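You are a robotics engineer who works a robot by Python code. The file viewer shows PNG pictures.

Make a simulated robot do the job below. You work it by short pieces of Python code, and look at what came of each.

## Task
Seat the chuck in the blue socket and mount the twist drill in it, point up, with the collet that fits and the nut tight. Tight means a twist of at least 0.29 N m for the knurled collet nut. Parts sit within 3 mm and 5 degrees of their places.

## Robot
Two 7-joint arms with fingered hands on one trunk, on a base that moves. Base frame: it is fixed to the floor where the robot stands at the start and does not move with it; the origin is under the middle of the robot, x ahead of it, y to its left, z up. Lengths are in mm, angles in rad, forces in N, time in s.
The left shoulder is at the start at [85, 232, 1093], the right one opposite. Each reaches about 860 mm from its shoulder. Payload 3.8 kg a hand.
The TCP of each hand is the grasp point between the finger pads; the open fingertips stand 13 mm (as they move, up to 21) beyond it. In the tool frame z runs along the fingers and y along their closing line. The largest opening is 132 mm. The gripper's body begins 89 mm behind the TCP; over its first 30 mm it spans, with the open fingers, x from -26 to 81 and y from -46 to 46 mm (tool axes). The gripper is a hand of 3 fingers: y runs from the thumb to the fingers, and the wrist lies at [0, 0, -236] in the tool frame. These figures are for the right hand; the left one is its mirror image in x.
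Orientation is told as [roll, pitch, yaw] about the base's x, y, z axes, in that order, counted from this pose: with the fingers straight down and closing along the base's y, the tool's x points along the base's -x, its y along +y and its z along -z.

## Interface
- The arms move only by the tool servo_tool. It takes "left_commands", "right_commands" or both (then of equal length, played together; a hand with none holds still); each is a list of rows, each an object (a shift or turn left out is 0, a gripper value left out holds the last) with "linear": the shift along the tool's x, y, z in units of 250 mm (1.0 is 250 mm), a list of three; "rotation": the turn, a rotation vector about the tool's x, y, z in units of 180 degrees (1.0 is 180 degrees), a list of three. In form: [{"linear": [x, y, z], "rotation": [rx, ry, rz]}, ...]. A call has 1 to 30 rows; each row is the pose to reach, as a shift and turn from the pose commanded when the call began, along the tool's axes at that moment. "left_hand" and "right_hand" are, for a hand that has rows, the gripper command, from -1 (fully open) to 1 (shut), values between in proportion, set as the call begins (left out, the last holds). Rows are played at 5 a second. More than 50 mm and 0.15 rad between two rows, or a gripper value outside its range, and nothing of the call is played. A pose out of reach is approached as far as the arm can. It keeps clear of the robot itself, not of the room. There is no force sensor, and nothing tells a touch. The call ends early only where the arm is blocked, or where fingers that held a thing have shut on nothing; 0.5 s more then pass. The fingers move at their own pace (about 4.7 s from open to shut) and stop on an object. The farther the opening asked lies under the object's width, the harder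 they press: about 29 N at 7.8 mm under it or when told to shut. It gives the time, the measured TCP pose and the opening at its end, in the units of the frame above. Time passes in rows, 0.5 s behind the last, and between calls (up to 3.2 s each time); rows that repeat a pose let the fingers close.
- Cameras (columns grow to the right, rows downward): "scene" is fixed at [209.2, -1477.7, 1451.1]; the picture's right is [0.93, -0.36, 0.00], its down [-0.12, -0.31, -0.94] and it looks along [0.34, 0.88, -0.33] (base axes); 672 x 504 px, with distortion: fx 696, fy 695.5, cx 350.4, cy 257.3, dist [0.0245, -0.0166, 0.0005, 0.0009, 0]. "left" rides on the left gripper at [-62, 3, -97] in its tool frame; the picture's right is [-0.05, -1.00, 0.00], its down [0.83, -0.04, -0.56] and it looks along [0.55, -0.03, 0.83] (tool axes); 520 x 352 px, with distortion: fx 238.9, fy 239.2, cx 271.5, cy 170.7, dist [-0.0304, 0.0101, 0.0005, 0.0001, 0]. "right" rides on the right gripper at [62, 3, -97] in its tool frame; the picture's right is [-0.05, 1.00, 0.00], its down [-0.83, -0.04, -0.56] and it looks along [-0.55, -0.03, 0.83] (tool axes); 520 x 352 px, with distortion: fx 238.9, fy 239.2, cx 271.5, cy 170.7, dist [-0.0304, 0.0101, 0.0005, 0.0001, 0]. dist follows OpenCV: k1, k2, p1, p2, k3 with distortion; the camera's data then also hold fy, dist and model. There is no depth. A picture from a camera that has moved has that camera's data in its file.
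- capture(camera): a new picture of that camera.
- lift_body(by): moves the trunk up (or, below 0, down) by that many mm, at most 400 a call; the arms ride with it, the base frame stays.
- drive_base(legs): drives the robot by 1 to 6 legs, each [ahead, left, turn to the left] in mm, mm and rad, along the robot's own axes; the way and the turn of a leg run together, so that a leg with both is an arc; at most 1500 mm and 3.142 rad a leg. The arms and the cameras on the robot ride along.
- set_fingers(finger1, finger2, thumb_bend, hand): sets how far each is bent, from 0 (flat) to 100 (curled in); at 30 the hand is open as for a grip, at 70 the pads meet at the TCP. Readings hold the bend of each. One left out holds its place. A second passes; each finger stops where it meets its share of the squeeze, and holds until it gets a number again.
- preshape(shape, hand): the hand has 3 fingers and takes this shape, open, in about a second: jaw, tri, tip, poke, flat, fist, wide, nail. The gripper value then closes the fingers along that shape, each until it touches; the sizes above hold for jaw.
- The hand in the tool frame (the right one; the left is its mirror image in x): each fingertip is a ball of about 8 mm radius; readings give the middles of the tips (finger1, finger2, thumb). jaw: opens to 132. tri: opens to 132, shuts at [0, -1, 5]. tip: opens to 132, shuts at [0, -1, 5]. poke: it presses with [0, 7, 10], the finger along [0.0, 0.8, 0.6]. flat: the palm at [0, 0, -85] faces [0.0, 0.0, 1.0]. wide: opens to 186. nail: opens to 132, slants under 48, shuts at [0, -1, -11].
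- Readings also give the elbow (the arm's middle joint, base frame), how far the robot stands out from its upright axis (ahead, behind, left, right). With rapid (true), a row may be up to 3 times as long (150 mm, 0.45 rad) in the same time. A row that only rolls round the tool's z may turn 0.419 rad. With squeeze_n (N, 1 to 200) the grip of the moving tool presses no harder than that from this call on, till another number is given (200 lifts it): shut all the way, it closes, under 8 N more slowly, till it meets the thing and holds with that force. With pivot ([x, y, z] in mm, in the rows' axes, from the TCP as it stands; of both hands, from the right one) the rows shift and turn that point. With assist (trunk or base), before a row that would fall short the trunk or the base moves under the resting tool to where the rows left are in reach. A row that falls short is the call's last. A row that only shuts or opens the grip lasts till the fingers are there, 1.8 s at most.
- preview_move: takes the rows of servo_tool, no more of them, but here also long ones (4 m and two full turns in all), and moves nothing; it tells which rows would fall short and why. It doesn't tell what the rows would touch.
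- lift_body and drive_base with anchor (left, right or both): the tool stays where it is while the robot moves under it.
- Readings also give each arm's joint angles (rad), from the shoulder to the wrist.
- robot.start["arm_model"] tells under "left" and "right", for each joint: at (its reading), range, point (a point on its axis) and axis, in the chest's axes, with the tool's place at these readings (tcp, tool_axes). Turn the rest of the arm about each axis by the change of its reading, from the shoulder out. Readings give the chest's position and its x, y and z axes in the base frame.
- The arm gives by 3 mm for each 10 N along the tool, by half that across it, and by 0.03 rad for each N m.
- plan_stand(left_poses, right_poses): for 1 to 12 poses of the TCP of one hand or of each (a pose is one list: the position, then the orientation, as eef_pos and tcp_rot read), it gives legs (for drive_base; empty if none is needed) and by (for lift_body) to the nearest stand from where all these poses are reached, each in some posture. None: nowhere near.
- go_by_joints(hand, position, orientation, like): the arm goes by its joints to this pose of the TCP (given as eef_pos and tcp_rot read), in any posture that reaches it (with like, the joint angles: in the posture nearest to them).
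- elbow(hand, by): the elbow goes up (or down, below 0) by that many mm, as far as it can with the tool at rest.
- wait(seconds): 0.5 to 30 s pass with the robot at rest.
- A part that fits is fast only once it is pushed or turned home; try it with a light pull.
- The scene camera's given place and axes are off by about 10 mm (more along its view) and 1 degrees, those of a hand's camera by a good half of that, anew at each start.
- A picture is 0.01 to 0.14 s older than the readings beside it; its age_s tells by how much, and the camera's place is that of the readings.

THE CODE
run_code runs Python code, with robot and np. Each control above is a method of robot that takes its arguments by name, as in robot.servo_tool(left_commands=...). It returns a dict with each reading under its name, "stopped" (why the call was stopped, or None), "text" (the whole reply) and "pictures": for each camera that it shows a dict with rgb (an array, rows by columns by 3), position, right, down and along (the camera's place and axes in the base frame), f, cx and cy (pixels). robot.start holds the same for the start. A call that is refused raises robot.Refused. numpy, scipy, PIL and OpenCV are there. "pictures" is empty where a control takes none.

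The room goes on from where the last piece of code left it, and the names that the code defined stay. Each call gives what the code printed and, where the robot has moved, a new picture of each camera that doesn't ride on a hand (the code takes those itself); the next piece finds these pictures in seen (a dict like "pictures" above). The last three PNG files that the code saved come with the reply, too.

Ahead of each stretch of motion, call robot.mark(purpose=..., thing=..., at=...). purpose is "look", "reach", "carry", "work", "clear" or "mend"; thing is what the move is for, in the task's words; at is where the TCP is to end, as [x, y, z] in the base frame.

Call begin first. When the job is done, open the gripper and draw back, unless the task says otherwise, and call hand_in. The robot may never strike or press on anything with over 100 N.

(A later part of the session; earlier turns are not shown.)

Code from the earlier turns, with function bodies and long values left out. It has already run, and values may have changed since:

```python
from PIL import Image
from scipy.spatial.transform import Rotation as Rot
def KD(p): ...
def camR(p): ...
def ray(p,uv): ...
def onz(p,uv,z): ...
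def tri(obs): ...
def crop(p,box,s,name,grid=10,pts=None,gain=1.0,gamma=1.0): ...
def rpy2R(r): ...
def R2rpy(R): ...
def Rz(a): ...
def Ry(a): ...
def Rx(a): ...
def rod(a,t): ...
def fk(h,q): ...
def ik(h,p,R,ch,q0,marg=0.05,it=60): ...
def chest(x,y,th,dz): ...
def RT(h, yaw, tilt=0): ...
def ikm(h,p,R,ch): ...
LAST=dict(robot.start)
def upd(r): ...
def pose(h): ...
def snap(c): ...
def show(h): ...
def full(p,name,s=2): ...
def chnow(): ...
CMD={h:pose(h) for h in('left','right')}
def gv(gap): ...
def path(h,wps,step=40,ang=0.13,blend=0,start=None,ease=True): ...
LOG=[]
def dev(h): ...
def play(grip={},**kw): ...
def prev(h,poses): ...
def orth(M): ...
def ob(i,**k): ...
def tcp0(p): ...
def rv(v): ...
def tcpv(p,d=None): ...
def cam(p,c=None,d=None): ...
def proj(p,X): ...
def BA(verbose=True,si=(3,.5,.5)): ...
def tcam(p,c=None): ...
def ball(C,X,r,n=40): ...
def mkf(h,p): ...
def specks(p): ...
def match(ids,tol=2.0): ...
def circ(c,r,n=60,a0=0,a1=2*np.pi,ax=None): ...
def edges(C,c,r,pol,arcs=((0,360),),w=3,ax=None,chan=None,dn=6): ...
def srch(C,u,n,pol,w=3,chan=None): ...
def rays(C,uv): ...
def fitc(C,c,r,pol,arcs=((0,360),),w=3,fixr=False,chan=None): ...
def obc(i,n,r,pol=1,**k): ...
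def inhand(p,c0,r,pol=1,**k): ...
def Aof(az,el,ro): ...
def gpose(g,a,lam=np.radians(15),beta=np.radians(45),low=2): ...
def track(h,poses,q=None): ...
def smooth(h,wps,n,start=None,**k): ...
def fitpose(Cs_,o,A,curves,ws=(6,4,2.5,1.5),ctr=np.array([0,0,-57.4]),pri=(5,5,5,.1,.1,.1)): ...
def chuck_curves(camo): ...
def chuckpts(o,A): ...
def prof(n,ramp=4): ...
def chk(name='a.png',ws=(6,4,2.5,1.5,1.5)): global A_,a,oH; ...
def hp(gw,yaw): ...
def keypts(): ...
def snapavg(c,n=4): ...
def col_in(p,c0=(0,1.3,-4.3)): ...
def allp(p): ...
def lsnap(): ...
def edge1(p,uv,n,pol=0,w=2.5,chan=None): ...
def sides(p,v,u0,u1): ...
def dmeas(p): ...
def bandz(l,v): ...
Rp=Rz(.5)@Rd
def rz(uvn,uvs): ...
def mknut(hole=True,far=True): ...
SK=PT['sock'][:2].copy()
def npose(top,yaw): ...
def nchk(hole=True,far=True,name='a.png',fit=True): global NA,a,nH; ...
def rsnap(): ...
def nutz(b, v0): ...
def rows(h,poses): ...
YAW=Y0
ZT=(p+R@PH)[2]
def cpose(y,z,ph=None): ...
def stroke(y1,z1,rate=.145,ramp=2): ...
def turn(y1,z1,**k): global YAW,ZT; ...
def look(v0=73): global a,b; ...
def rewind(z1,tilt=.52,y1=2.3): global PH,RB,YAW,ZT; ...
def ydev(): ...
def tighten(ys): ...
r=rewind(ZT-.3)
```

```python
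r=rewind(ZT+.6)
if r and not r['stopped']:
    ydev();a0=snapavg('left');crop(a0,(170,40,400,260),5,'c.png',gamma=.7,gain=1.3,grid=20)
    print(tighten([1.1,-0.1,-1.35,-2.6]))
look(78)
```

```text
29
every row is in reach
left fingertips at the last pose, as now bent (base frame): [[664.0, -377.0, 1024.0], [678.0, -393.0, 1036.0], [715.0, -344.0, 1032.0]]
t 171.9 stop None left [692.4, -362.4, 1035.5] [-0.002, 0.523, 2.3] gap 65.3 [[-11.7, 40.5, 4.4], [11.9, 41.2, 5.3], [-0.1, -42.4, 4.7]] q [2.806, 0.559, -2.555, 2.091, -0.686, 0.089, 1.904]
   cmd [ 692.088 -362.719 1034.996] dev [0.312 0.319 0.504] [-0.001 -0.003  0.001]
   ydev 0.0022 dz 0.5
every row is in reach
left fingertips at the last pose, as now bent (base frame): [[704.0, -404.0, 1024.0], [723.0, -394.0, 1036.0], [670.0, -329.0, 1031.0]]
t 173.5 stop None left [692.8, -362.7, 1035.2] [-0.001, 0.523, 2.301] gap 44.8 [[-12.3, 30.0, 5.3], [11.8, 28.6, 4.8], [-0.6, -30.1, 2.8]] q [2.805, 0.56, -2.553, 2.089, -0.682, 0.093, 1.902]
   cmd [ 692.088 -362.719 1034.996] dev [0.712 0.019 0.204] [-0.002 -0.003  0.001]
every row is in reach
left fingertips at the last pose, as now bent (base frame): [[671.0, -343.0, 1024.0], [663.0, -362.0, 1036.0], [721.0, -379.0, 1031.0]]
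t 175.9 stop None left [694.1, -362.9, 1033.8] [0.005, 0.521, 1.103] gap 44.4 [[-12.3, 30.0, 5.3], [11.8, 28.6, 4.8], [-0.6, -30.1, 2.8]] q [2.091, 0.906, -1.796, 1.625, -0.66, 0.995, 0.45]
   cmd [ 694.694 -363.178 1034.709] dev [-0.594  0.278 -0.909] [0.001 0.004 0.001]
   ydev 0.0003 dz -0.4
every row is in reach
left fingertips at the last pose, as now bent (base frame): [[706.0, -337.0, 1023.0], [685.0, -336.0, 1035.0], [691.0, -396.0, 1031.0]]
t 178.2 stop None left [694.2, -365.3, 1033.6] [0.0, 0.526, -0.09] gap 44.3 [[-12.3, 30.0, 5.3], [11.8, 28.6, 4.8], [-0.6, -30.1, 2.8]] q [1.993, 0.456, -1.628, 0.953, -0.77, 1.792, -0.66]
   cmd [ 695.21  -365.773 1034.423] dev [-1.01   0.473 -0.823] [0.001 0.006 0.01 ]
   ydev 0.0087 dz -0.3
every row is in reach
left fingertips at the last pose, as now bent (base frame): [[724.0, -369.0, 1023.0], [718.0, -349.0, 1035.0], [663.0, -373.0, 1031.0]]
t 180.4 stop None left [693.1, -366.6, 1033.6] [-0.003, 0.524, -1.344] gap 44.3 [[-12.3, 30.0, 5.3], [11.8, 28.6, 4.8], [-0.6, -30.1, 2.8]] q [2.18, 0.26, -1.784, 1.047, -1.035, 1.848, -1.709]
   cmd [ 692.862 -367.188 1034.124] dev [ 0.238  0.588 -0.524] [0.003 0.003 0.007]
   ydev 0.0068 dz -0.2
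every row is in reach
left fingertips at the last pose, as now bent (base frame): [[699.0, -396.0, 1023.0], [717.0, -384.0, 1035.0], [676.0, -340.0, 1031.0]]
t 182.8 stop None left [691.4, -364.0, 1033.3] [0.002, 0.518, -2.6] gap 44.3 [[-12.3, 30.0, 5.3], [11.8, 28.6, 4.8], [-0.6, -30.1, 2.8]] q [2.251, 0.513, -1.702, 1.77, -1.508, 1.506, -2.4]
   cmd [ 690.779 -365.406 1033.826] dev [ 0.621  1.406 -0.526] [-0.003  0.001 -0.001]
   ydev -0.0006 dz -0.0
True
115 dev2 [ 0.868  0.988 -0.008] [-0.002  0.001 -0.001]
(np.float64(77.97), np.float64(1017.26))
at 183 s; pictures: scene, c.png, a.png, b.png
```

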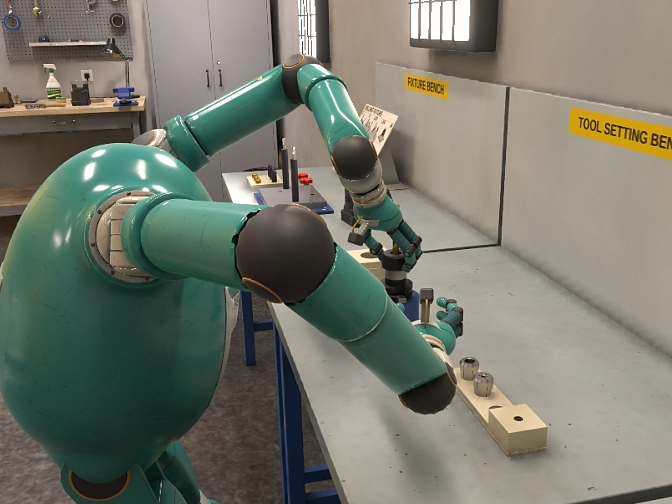

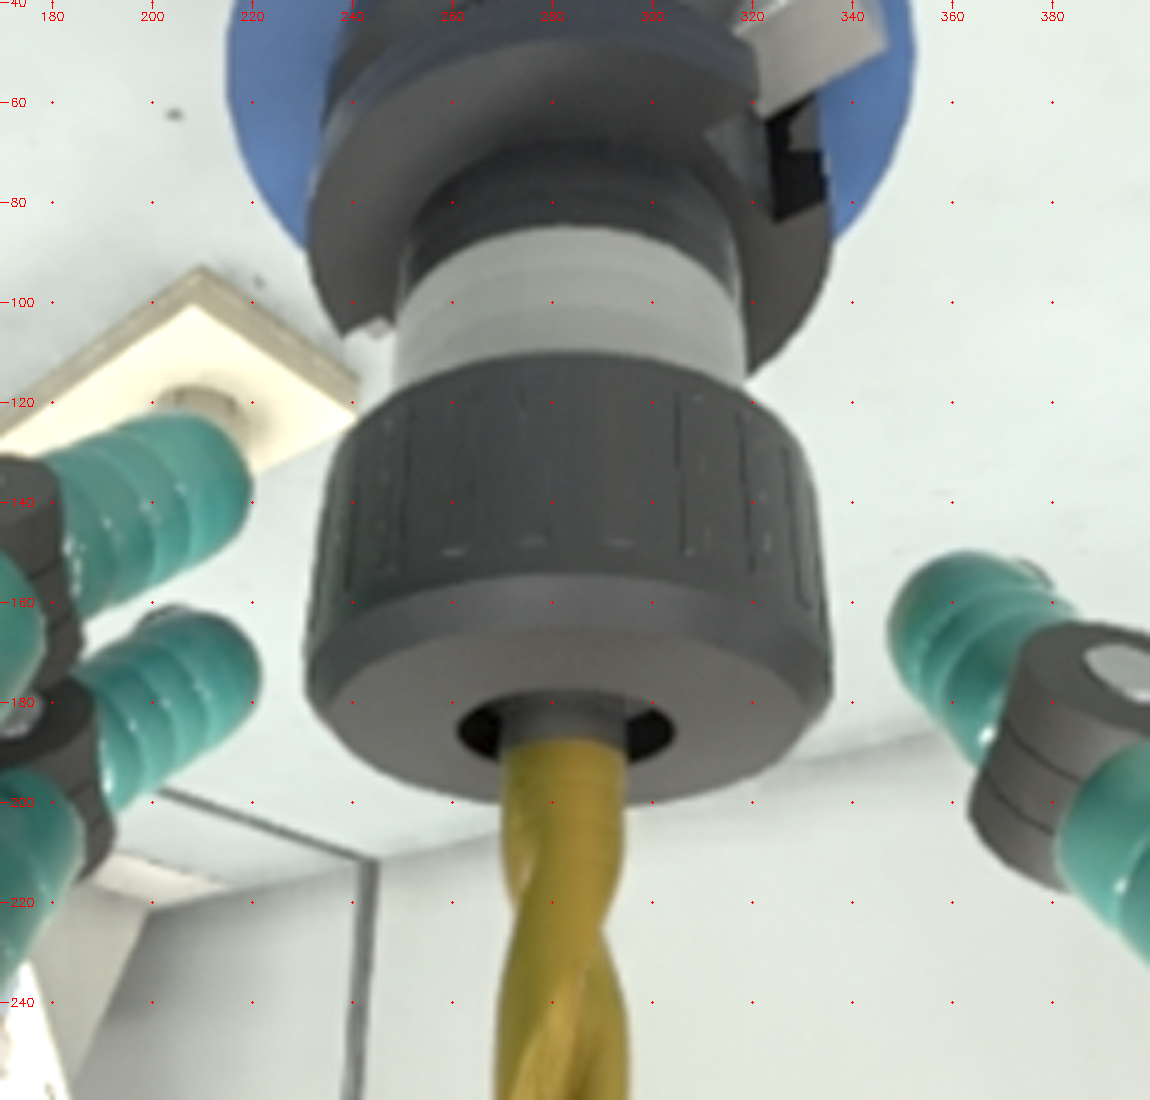

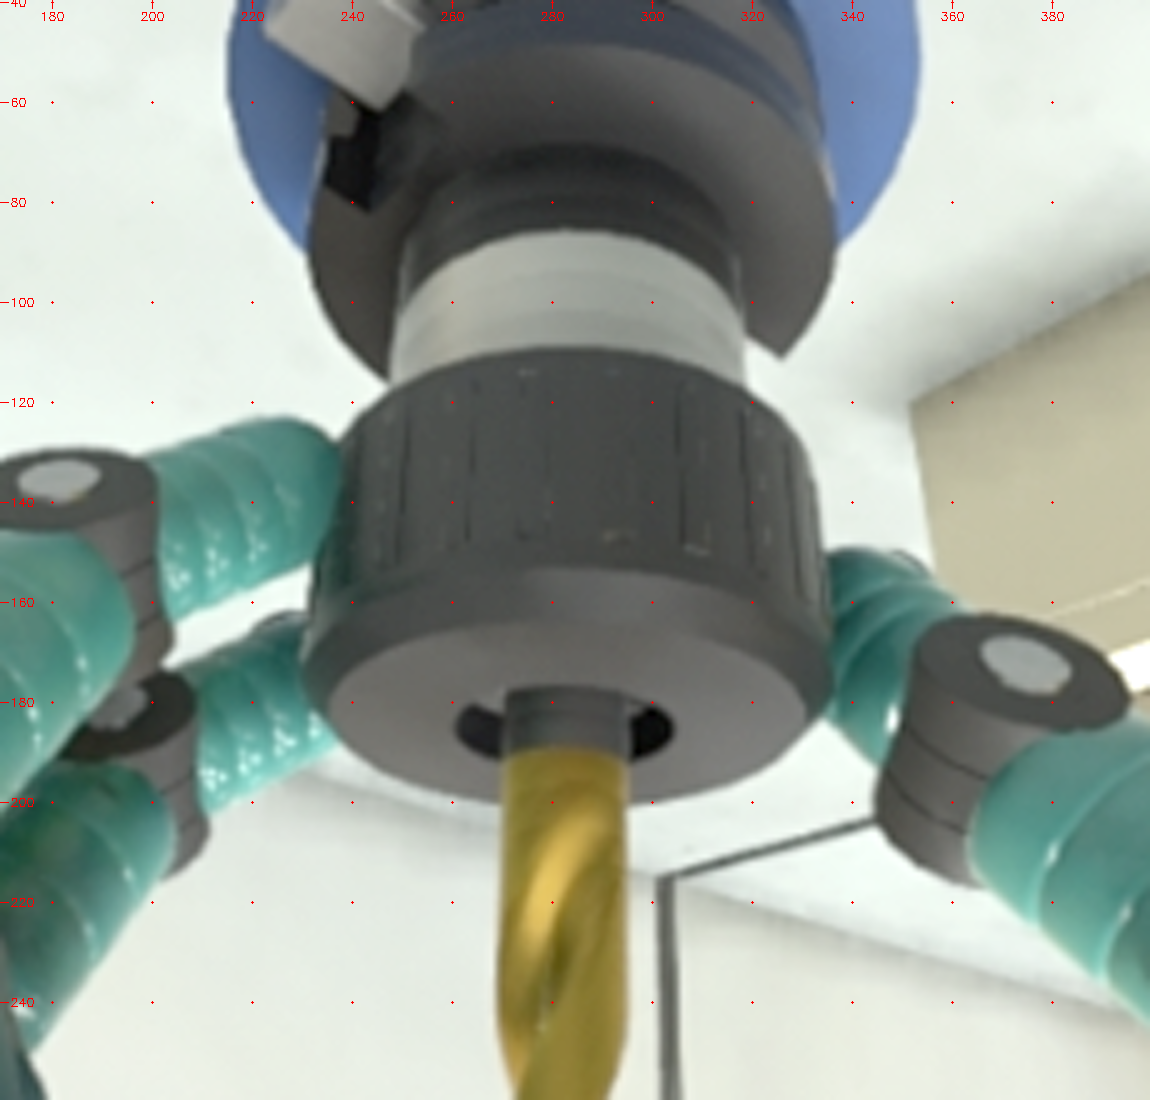

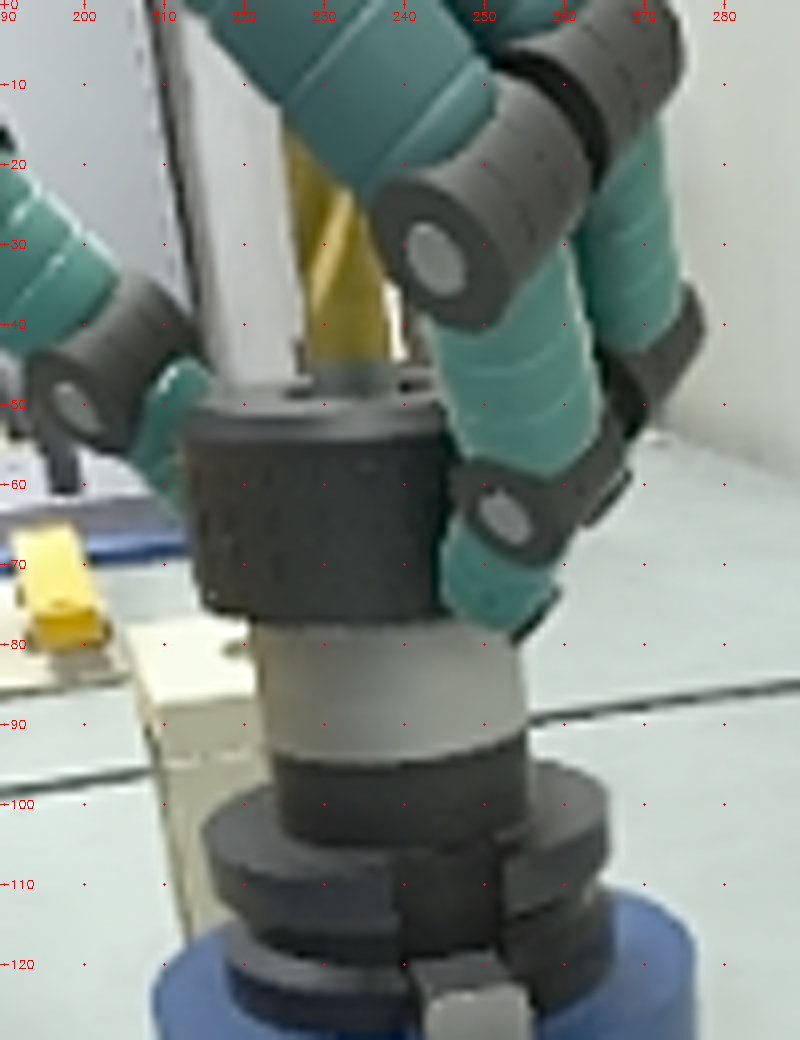

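```python
r=rewind(ZT-.3,y1=0.6)
if r and not r['stopped']:
    ydev();a0=snapavg('left');crop(a0,(170,40,400,260),5,'c.png',gamma=.7,gain=1.3,grid=20)
    print(tighten([-0.45,-1.5,-2.6]))
look(79)
```

```text
21
every row is in reach
left fingertips at the last pose, as now bent (base frame): [[685.0, -336.0, 1023.0], [668.0, -348.0, 1034.0], [711.0, -390.0, 1030.0]]
t 188.3 stop None left [694.9, -364.5, 1033.8] [0.005, 0.521, 0.605] gap 64.9 [[-12.0, 40.4, 4.9], [12.0, 40.7, 5.3], [0.1, -42.5, 4.1]] q [2.124, 0.717, -1.883, 1.332, -0.483, 1.3, -0.131]
   cmd [ 695.296 -364.168 1033.526] dev [-0.396 -0.332  0.274] [0.003 0.003 0.003]
   ydev 0.004 dz 0.6
every row is in reach
left fingertips at the last pose, as now bent (base frame): [[705.0, -404.0, 1023.0], [723.0, -394.0, 1034.0], [670.0, -329.0, 1029.0]]
t 189.9 stop None left [694.1, -365.1, 1031.5] [0.004, 0.521, 0.603] gap 44.2 [[-12.1, 30.2, 5.6], [11.4, 29.4, 4.7], [0.5, -30.5, 3.6]] q [2.124, 0.716, -1.883, 1.33, -0.483, 1.3, -0.133]
   cmd [ 695.296 -364.168 1033.526] dev [-1.196 -0.932 -2.026] [0.002 0.003 0.001]
every row is in reach
left fingertips at the last pose, as now bent (base frame): [[715.0, -343.0, 1022.0], [695.0, -335.0, 1034.0], [680.0, -393.0, 1030.0]]
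t 192.0 stop None left [694.0, -367.7, 1033.0] [0.004, 0.52, -0.44] gap 43.8 [[-12.1, 30.2, 5.6], [11.4, 29.4, 4.7], [0.5, -30.5, 3.6]] q [2.08, 0.328, -1.796, 0.848, -0.74, 1.859, -1.035]
   cmd [ 694.764 -366.456 1033.275] dev [-0.764 -1.244 -0.275] [ 0.003 -0.001  0.008]
   ydev 0.008 dz -0.0
every row is in reach
left fingertips at the last pose, as now bent (base frame): [[723.0, -373.0, 1022.0], [720.0, -353.0, 1034.0], [662.0, -368.0, 1030.0]]
t 194.1 stop None left [692.2, -364.6, 1033.7] [0.007, 0.522, -1.462] gap 42.8 [[-12.3, 31.2, 6.1], [12.6, 28.0, 6.5], [0.5, -30.5, 3.6]] q [2.185, 0.278, -1.772, 1.124, -1.089, 1.819, -1.768]
   cmd [ 692.515 -367.133 1033.025] dev [-0.315  2.533  0.675] [ 0.003 -0.006  0.035]
   ydev 0.0352 dz 1.1
False
121 dev2 [-0.351  2.191  1.077] [ 0.003 -0.005  0.035]
(np.float64(78.47), np.float64(1016.75))
at 194 s; pictures: scene, c.png, a.png, b.png
```

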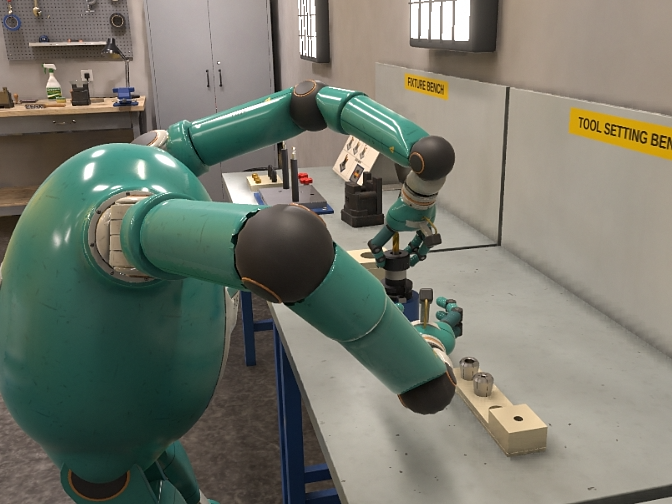

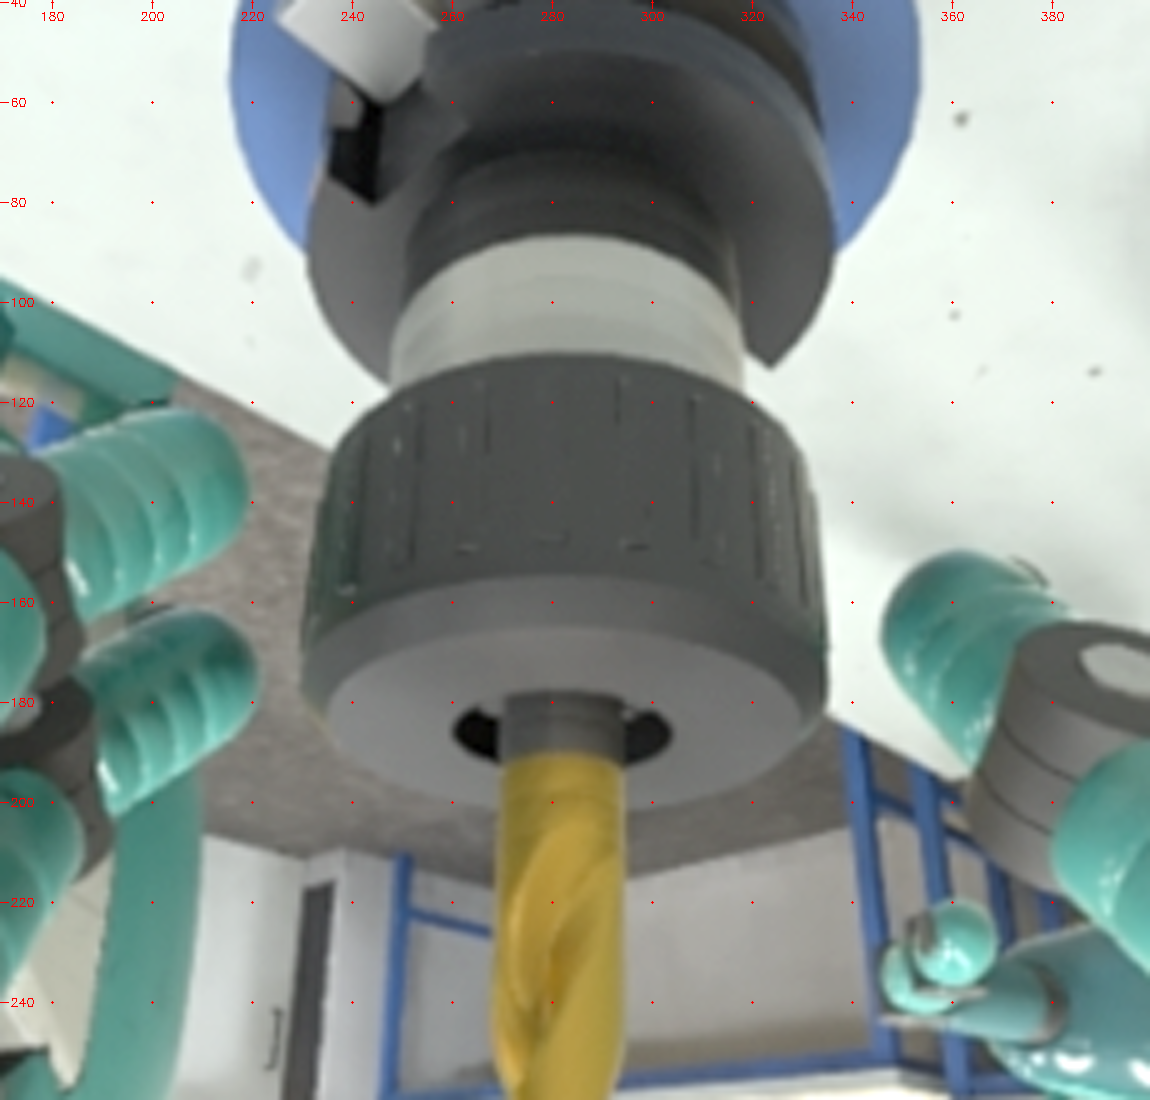

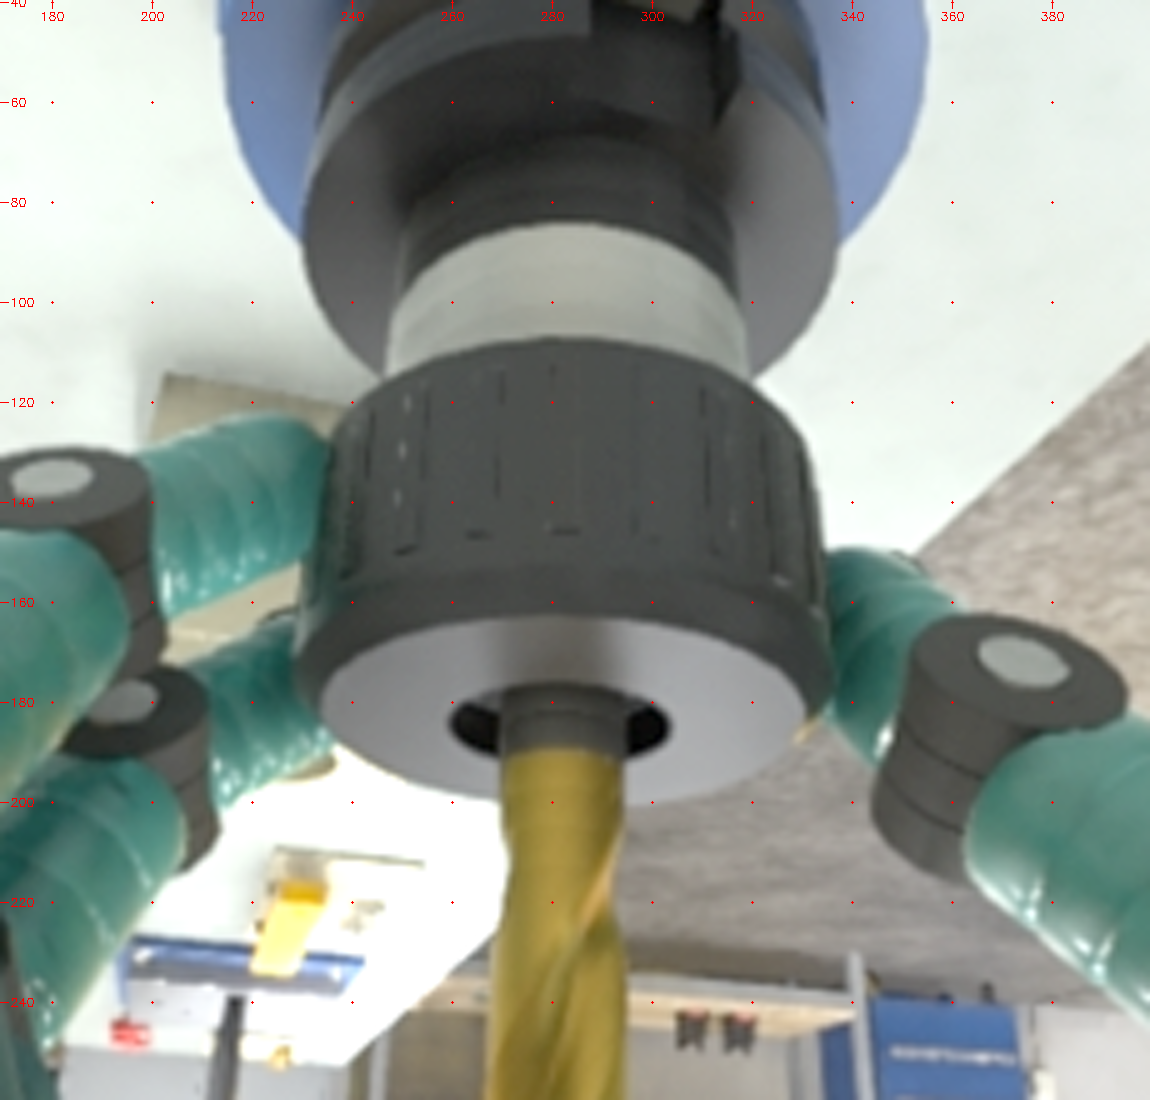

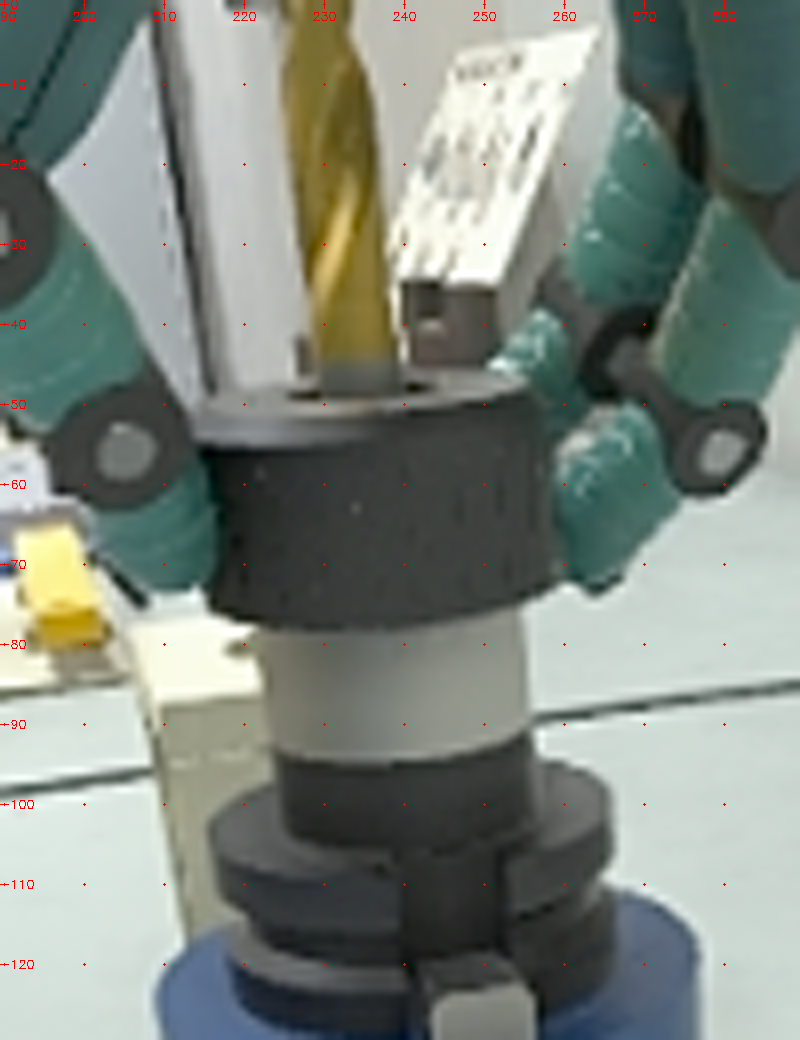

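```python
robot.mark(purpose='clear',thing='collet nut',at=[620,-170,1185])
ps=[cpose(YAW+.03,ZT+.5)]*3
play(left=ps,grip={'left':gv(76)});YAW+=.03;ydev()
p,R=CMD['left']
ps=smooth('left',[(p+[0,0,150],R),([620,-170,1185],RT('left',-.9,0))],15,ramp=3,blend=14,ang=.01)
if LAST['left_finger_gap']>56 and prev('left',ps).startswith('every'):
    play(left=ps)
b=rsnap();crop(b,(190,0,290,140),8,'b.png',gamma=.7);print(nutz(b,79))
s=snapavg('scene');crop(s,(360,190,430,310),9,'c.png',grid=10,gamma=.7,pts=proj(cam(s),[[*SK,1139],[*SK,1100],[*SK,1060]]))
```

```text
t 195.2 stop None left [693.2, -368.4, 1033.3] [-0.006, 0.519, -1.468] gap 75.8 [[-12.1, 44.6, 6.0], [11.6, 46.2, 6.1], [0.1, -46.6, 4.4]] q [2.182, 0.269, -1.766, 1.103, -1.086, 1.826, -1.784]
   cmd [ 692.584 -367.148 1033.525] dev [ 0.616 -1.252 -0.225] [-0.002  0.005  0.005]
   ydev 0.0038 dz 0.2
every row is in reach
left fingertips at the last pose, as now bent (base frame): [[662.0, -152.0, 1178.0], [647.0, -133.0, 1178.0], [583.0, -200.0, 1180.0]]
t 198.7 stop None left [619.8, -171.5, 1183.8] [-0.001, -0.009, -0.893] gap 76.1 [[-13.0, 45.8, 6.5], [12.1, 45.3, 4.1], [0.5, -46.9, 4.3]] q [2.648, 1.325, -1.911, 1.981, -0.836, 1.534, -1.332]
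   cmd [ 620. -170. 1185.] dev [-0.2 -1.5 -1.2] [-0.008 -0.005  0.007]
(np.float64(78.43), np.float64(1016.78))
at 199 s; pictures: scene, b.png, c.png
```

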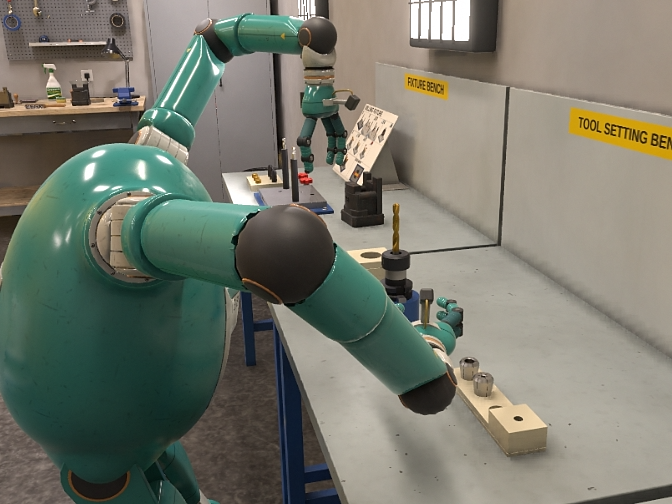

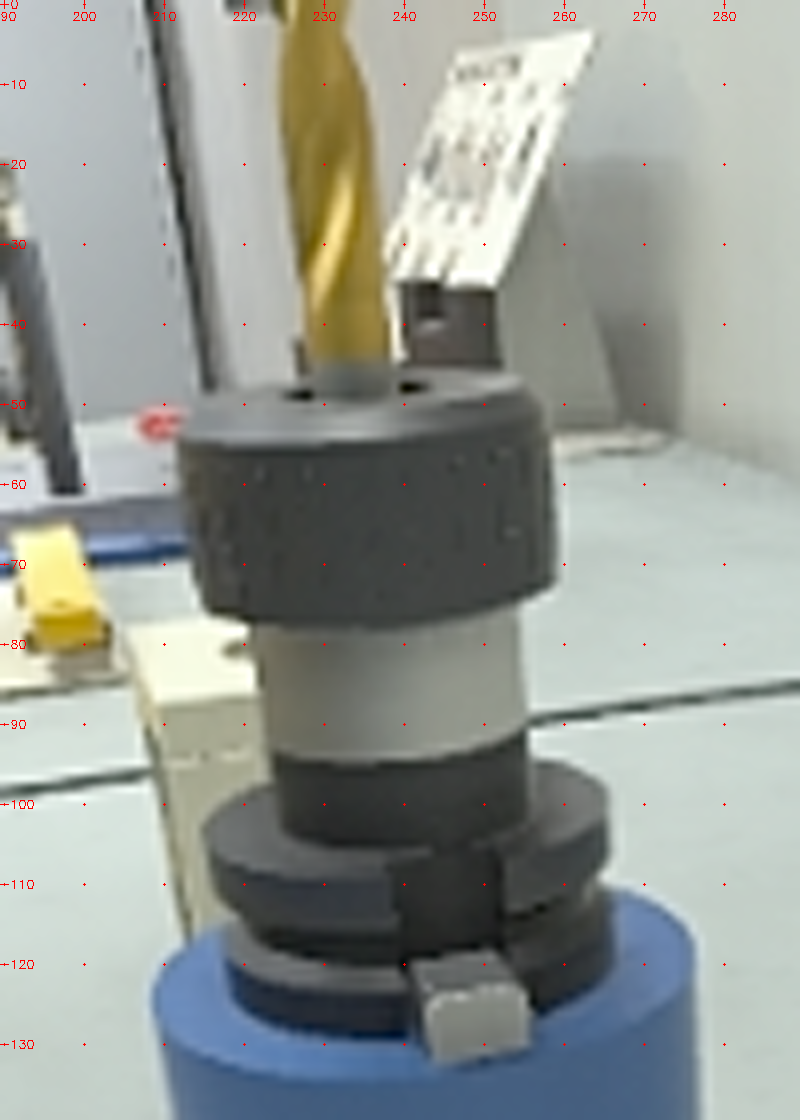

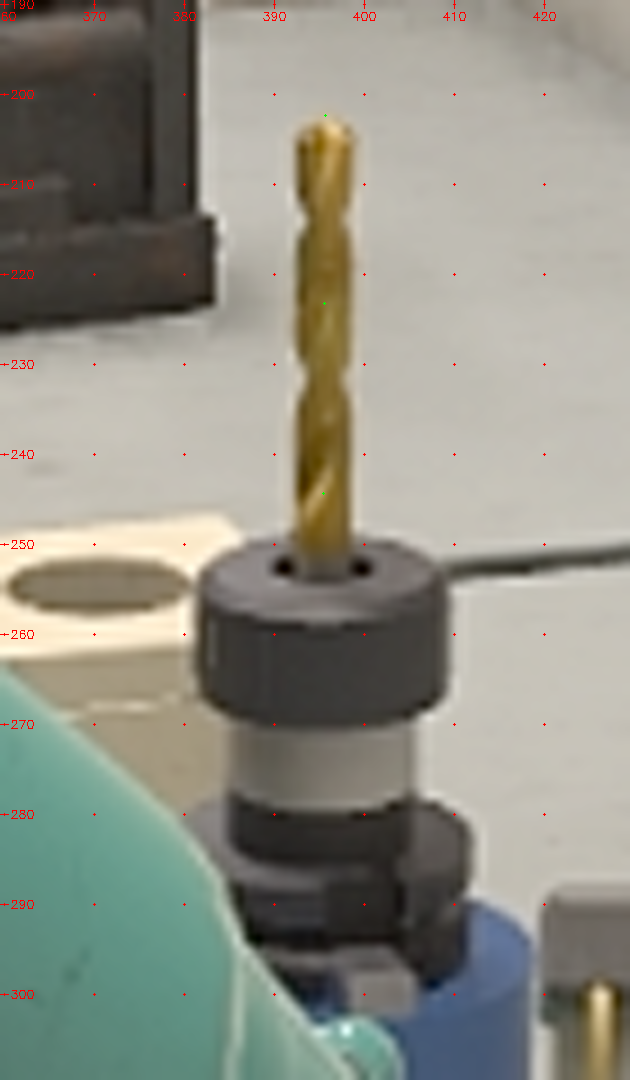

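```python
print(CMD['right'])
pr=snapavg('right'); full(pr,'a.png')
ps_=snapavg('scene'); full(ps_,'b.png')
print({k:v for k,v in LAST.items() if k not in('pictures','text')})
```

```text
(array([ 645., -570., 1020.]), array([[-0.   ,  0.913,  0.408],
       [ 0.   , -0.408,  0.913],
       [ 1.   ,  0.   , -0.   ]]))
{'stopped': None, 't': 198.7, 'left_eef_pos': [619.8, -171.5, 1183.8], 'left_tcp_rot': [-0.001, -0.009, -0.893], 'left_finger_gap': 76.1, 'left_shape': 'jaw', 'left_bend': [47.0, 47.0, 48.0], 'left_fingertips': [[-13.0, 45.8, 6.5], [12.1, 45.3, 4.1], [0.5, -46.9, 4.3]], 'left_joint angles': [2.648, 1.325, -1.911, 1.981, -0.836, 1.534, -1.332], 'left_elbow': [470.9, 91.3, 1406.5], 'right_eef_pos': [643.1, -571.6, 1019.7], 'right_tcp_rot': [1.192, 1.566, -0.802], 'right_finger_gap': 48.2, 'right_shape': 'jaw', 'right_bend': [55.0, 55.0, 55.0], 'right_fingertips': [[12.0, 33.5, 6.3], [-12.2, 31.9, 5.3], [-0.9, -33.8, 3.7]], 'right_joint angles': [1.649, 1.571, -2.154, 1.929, 0.757, 0.99, 2.068], 'right_elbow': [356.1, -858.8, 1240.5], 'trunk travel left (down, up)': [-465.0, 16.0], 'robot x, y, heading': [245.0, -321.5, -0.118], 'stands out': [476.0, 280.0, 507.0, 602.0], 'chest position': [243.1, -317.2, 1170.9], 'chest axes': [[0.9732, -0.1147, -0.1993], [0.1171, 0.9931, 0.0001], [0.198, -0.0234, 0.9799]], 'arm_model': {'left': {'at': [2.54033, 0.72082, -1.30167, 1.45002, -1.0383, 1.80554, -0.1967], 'range': [[-1.15192, 2.96706], [-0.40143, 2.56563], [-2.56563, 2.56563], [0.03491, 2.51327], [-2.86234, 2.86234], [-2.00713, 2.00713], [-3.00197, 3.00197]], 'point': [[20.0, 173.9, 0.0], [31.5, 231.9, 35.6], [81.5, 248.1, 116.8], [198.1, 257.0, 312.0], [219.5, 174.6, 364.0], [232.8, -18.4, 423.4], [257.5, -18.4, 374.3]], 'axis': [[0.0, -0.9553, -0.2955], [-0.8246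, -0.1672, 0.5404], [-0.5163, -0.1679, -0.8398], [0.8564, -0.0971, -0.5071], [-0.0657, 0.9536, -0.2937], [0.876, 0.1961, 0.4406], [-0.4494, 0.0003, 0.8933]], 'slides': [False, False, False, False, False, False, False], 'tcp': [339.0, -18.4, 212.3], 'tool_axes': [[-0.8933, -0.0006, -0.4494], [-0.0004, 1.0, -0.0005], [0.4494, -0.0003, -0.8933]]}, 'right': {'at': [0.86795, 2.46144, 0.24731, 1.71863, -0.55903, 1.96507, 2.12354], 'range': [[-1.15192, 2.96706], [-0.40143, 2.56563], [-2.56563, 2.56563], [0.03491, 2.51327], [-2.86234, 2.86234], [-2.00713, 2.00713], [-3.00197, 3.00197]], 'point': [[20.0, -173.9, 0.0], [35.6, -240.8, 6.9], [-5.5, -307.2, 63.9], [-87.5, -450.8, 220.3], [-47.5, -423.1, 307.4], [59.5, -325.0, 448.3], [84.3, -325.0, 399.2]], 'axis': [[0.0, -0.9553, 0.2955], [-0.6464, -0.2255, -0.7289], [-0.425, -0.6871, 0.5894], [-0.7727, 0.6145, 0.1592], [0.529, 0.4847, 0.6966], [-0.4689, 0.8511, -0.2361], [0.4498, 0.0, -0.8931]], 'slides': [False, False, False, False, False, False, False], 'tcp': [165.9, -325.0, 237.2], 'tool_axes': [[-0.8931, -0.0001, -0.4498], [-0.0001, 1.0, 0.0], [0.4498, 0.0, -0.8931]]}}, "left joints allow a turn about the tool's z of": [1.745, -4.538], 'stopped in row 8 (left hand)': 'the held thing left the tool; the commanded pose is now the measured one', "right joints allow a turn about the tool's z of": [1.047, -6.283]}
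at 199 s; pictures: a.png, b.png
```

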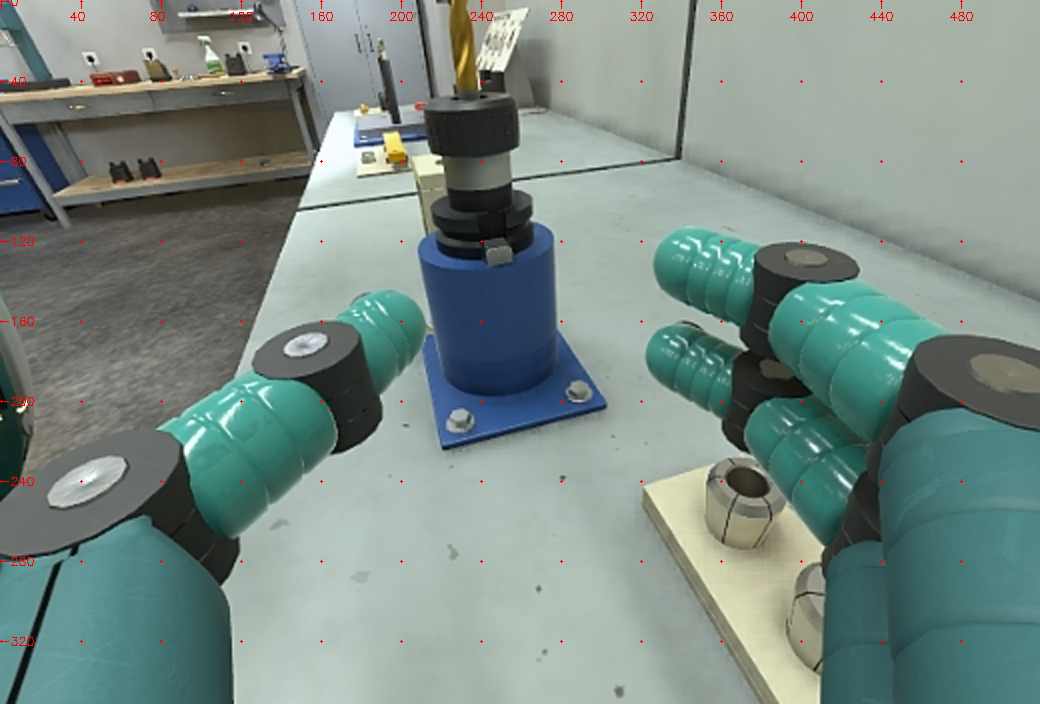

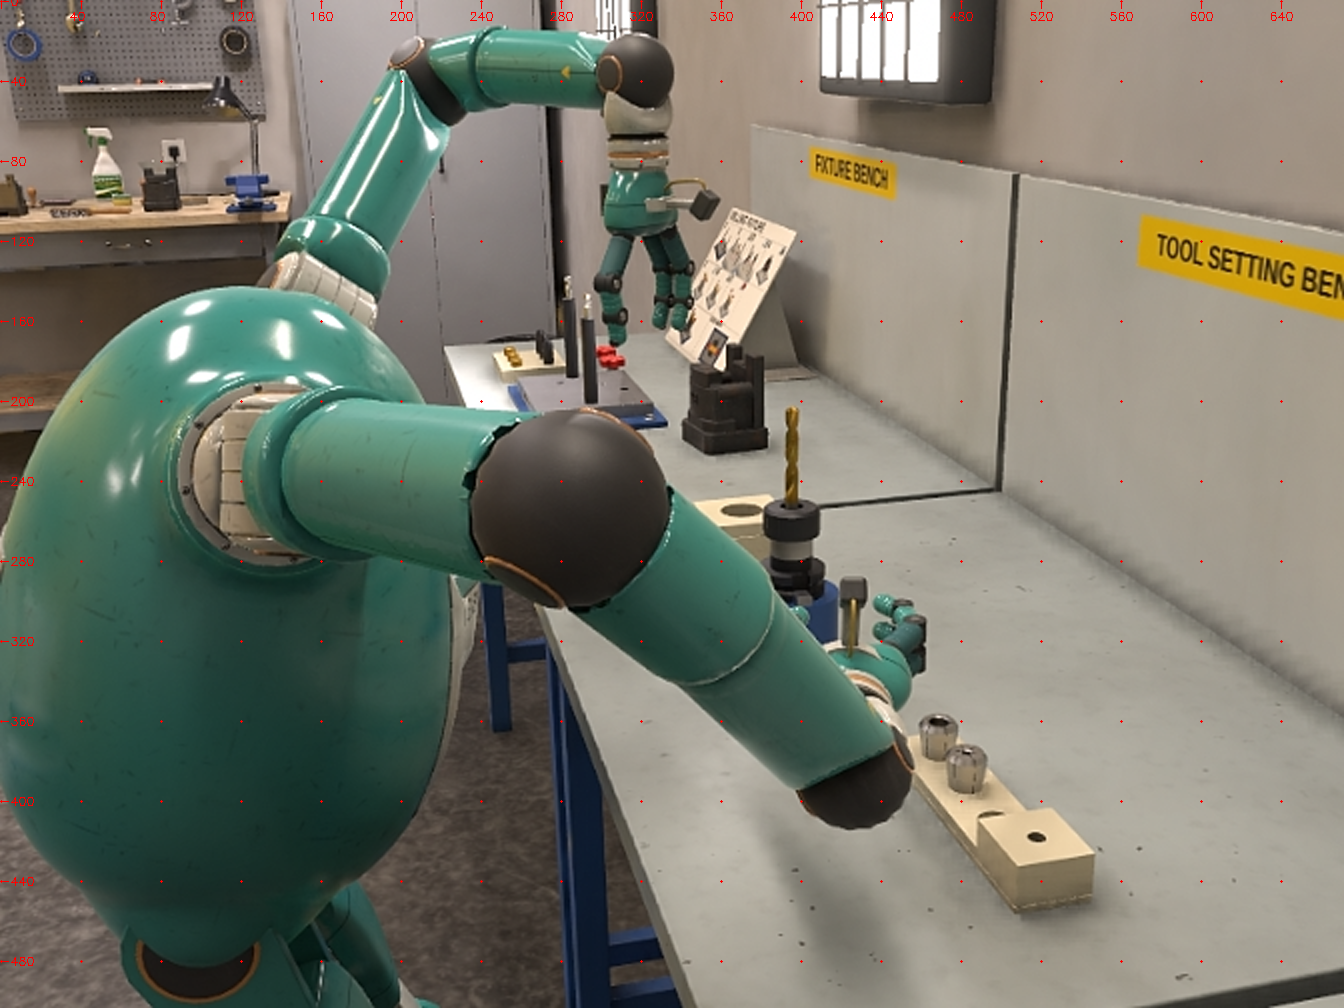

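```python
R=Rp
G=np.array([SK[0],SK[1],1085.])-R@np.array([0,0,4.5])
W=G-R[:,2]*70
ps=smooth('right',[(W,R),(G,R)],12,ramp=4,blend=25)
t=prev('right',ps)
# earlier drill-holding poses for comparison
for h,c,l in LOG:
    if h=='right' and np.linalg.norm(c[0][:2]-np.array(SK[:2]))<15: print(np.round(c[0],1),l['right_eef_pos'],l['right_finger_gap'],np.round(c[1][:,2],2))
print(G)
```

```text
every row is in reach
right fingertips at the last pose, as now bent (base frame): [[723.0, -377.0, 1097.0], [722.0, -378.0, 1073.0], [661.0, -352.0, 1085.0]]
[ 694.  -366.7 1062. ] [693.9, -365.9, 1063.4] 24.5 [ 0.  0. -1.]
[ 694.  -366.7 1043. ] [693.7, -366.6, 1043.9] 24.5 [ 0.  0. -1.]
[ 694.  -366.7 1043. ] [693.4, -366.6, 1043.5] 41.3 [ 0.  0. -1.]
[ 690.1 -368.  1132.1] [689.7, -367.9, 1131.5] 7.8 [ 0.66  0.75 -0.  ]
[ 690.4 -366.3 1124.9] [689.6, -367.4, 1125.1] 7.9 [0.66 0.75 0.01]
[ 691.5 -366.6 1117.9] [690.7, -367.1, 1117.1] 7.9 [0.66 0.75 0.01]
[ 691.7 -366.7 1080.9] [691.8, -367.1, 1083.0] 8.3 [0.66 0.75 0.01]
[ 691.7 -366.7 1082.9] [691.8, -367.1, 1082.9] 42.0 [0.66 0.75 0.01]
[ 691.217 -368.961 1085.   ]
at 199 s; pictures: scene
```

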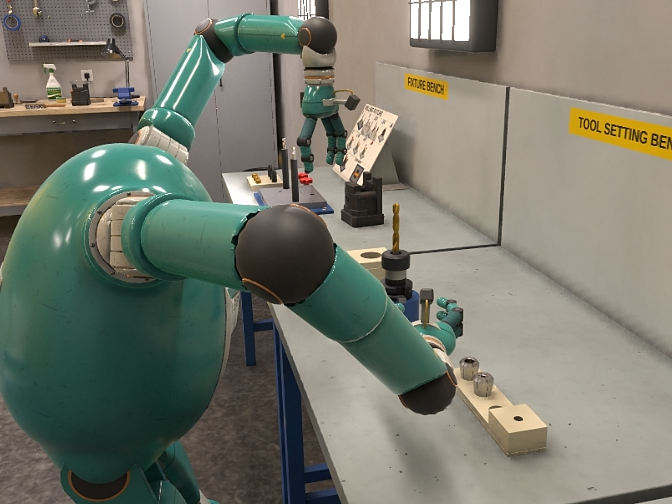

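```python
G=np.array([SK[0],SK[1],1085.])-R@np.array([0,0,3.0])
W=G-R[:,2]*70
ps=smooth('right',[(W,R),(G,R)],12,ramp=4,blend=25)
robot.mark(purpose='reach',thing='twist drill',at=[float(x) for x in G])
r=play(right=ps,grip={'right':gv(26)})
p0=snapavg('right'); full(p0,'a.png')
pts=[proj(p0,np.array([SK[0],SK[1],z])) for z in (1043,1049.4,1085,1139)]
print(pts, LAST['right_fingertips'])
crop(p0,(200,60,340,240),6,'b.png',pts=[np.ravel(q) for q in pts])
```

```text
t 201.4 stop None right [689.9, -368.4, 1085.6] [1.122, 1.566, -0.87] gap 25.8 [[12.5, 21.2, 5.2], [-11.8, 20.2, 4.7], [0.1, -22.3, 4.1]] q [1.71, 1.234, -1.815, 2.138, 1.454, 0.503, 1.587]
   cmd [ 691.83  -367.591 1085.   ] dev [-1.93  -0.809  0.6  ] [-0.004 -0.003 -0.   ]
[array([[275.335, 223.722]]), array([[274.918, 215.979]]), array([[272.138, 164.345]]), array([[265.619,  43.311]])] [[12.5, 21.2, 5.2], [-11.8, 20.2, 4.7], [0.1, -22.3, 4.1]]
at 201 s; pictures: scene, a.png, b.png
```

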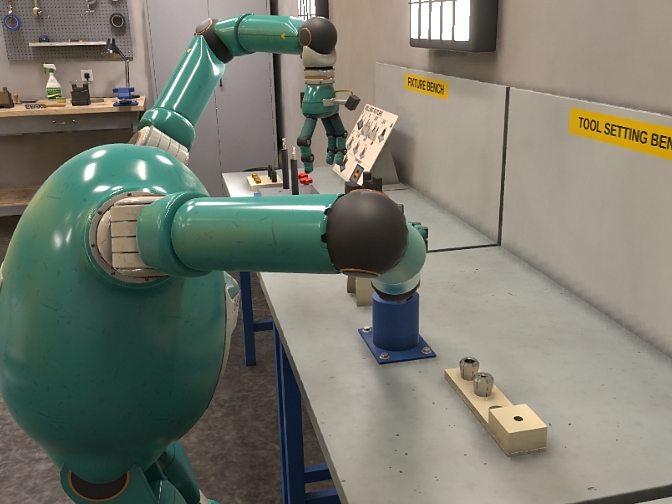

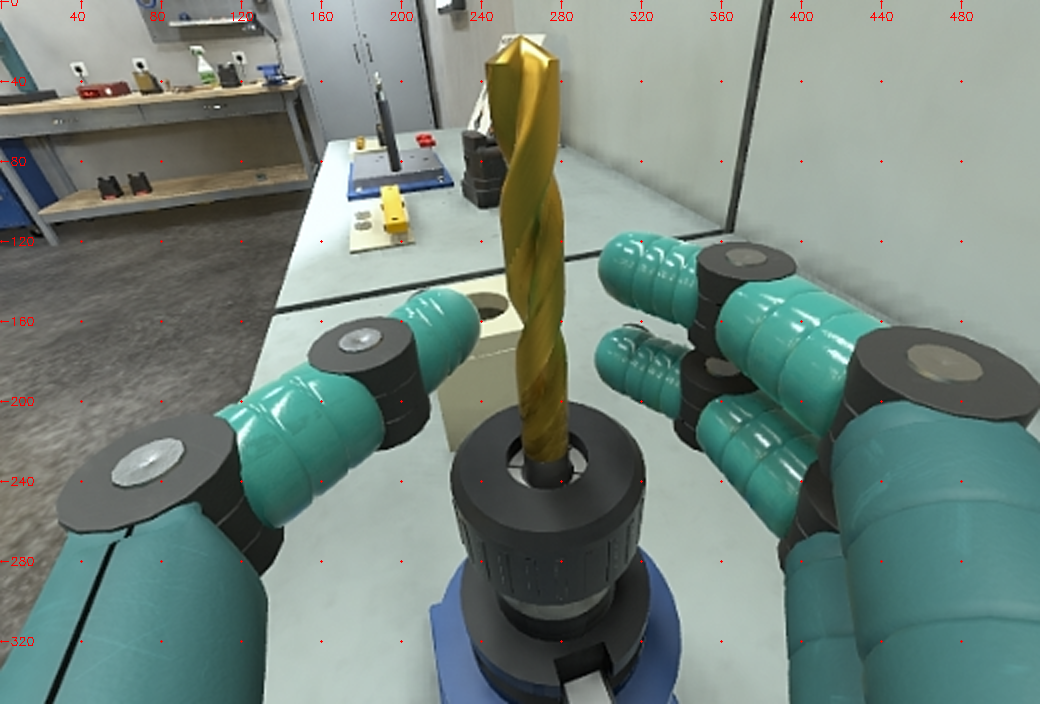

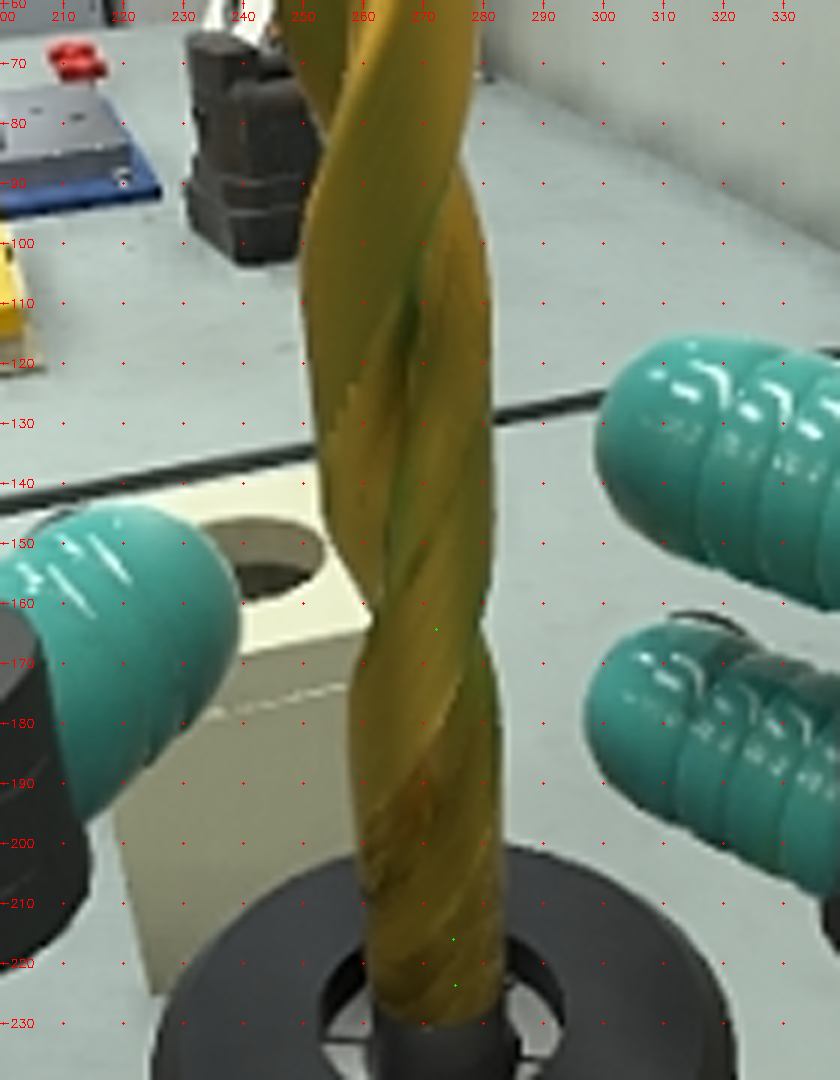

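```python
robot.mark(purpose='work',thing='twist drill',at=[float(x) for x in G+[0,0,4]])
r=play(right=[(G,R)],grip={'right':1.0},squeeze_n=4)
if LAST['right_finger_gap']>13:
    r=play(right=[(G,R)]*3)
p1=snapavg('right')
if LAST['right_finger_gap']<13:
    r=play(right=[(G+[0,0,z],R) for z in (1,2,3,4)])
p2=snapavg('right')
crop(p1,(200,110,350,352),4,'a.png');crop(p2,(200,110,350,352),4,'b.png')
Image.fromarray(np.hstack([np.array(Image.open(n)) for n in('a.png','b.png')])).save('c.png')
```

```text
t 202.8 stop None right [689.6, -368.4, 1085.7] [1.174, 1.565, -0.817] gap 7.3 [[11.4, 11.3, 5.3], [-11.9, 11.9, 6.0], [0.2, -13.4, 3.9]] q [1.71, 1.234, -1.815, 2.138, 1.454, 0.503, 1.587]
   cmd [ 691.83  -367.591 1085.   ] dev [-2.23  -0.809  0.7  ] [-0.004 -0.004  0.001]
t 203.9 stop None right [692.0, -368.7, 1088.5] [1.126, 1.565, -0.869] gap 7.2 [[12.5, 12.5, 6.2], [-11.9, 11.9, 6.0], [0.2, -13.4, 3.9]] q [1.717, 1.239, -1.81, 2.143, 1.456, 0.496, 1.592]
   cmd [ 691.83  -367.591 1089.   ] dev [ 0.17  -1.109 -0.5  ] [-0.004 -0.004 -0.003]
at 204 s; pictures: scene, a.png, b.png, c.png
```

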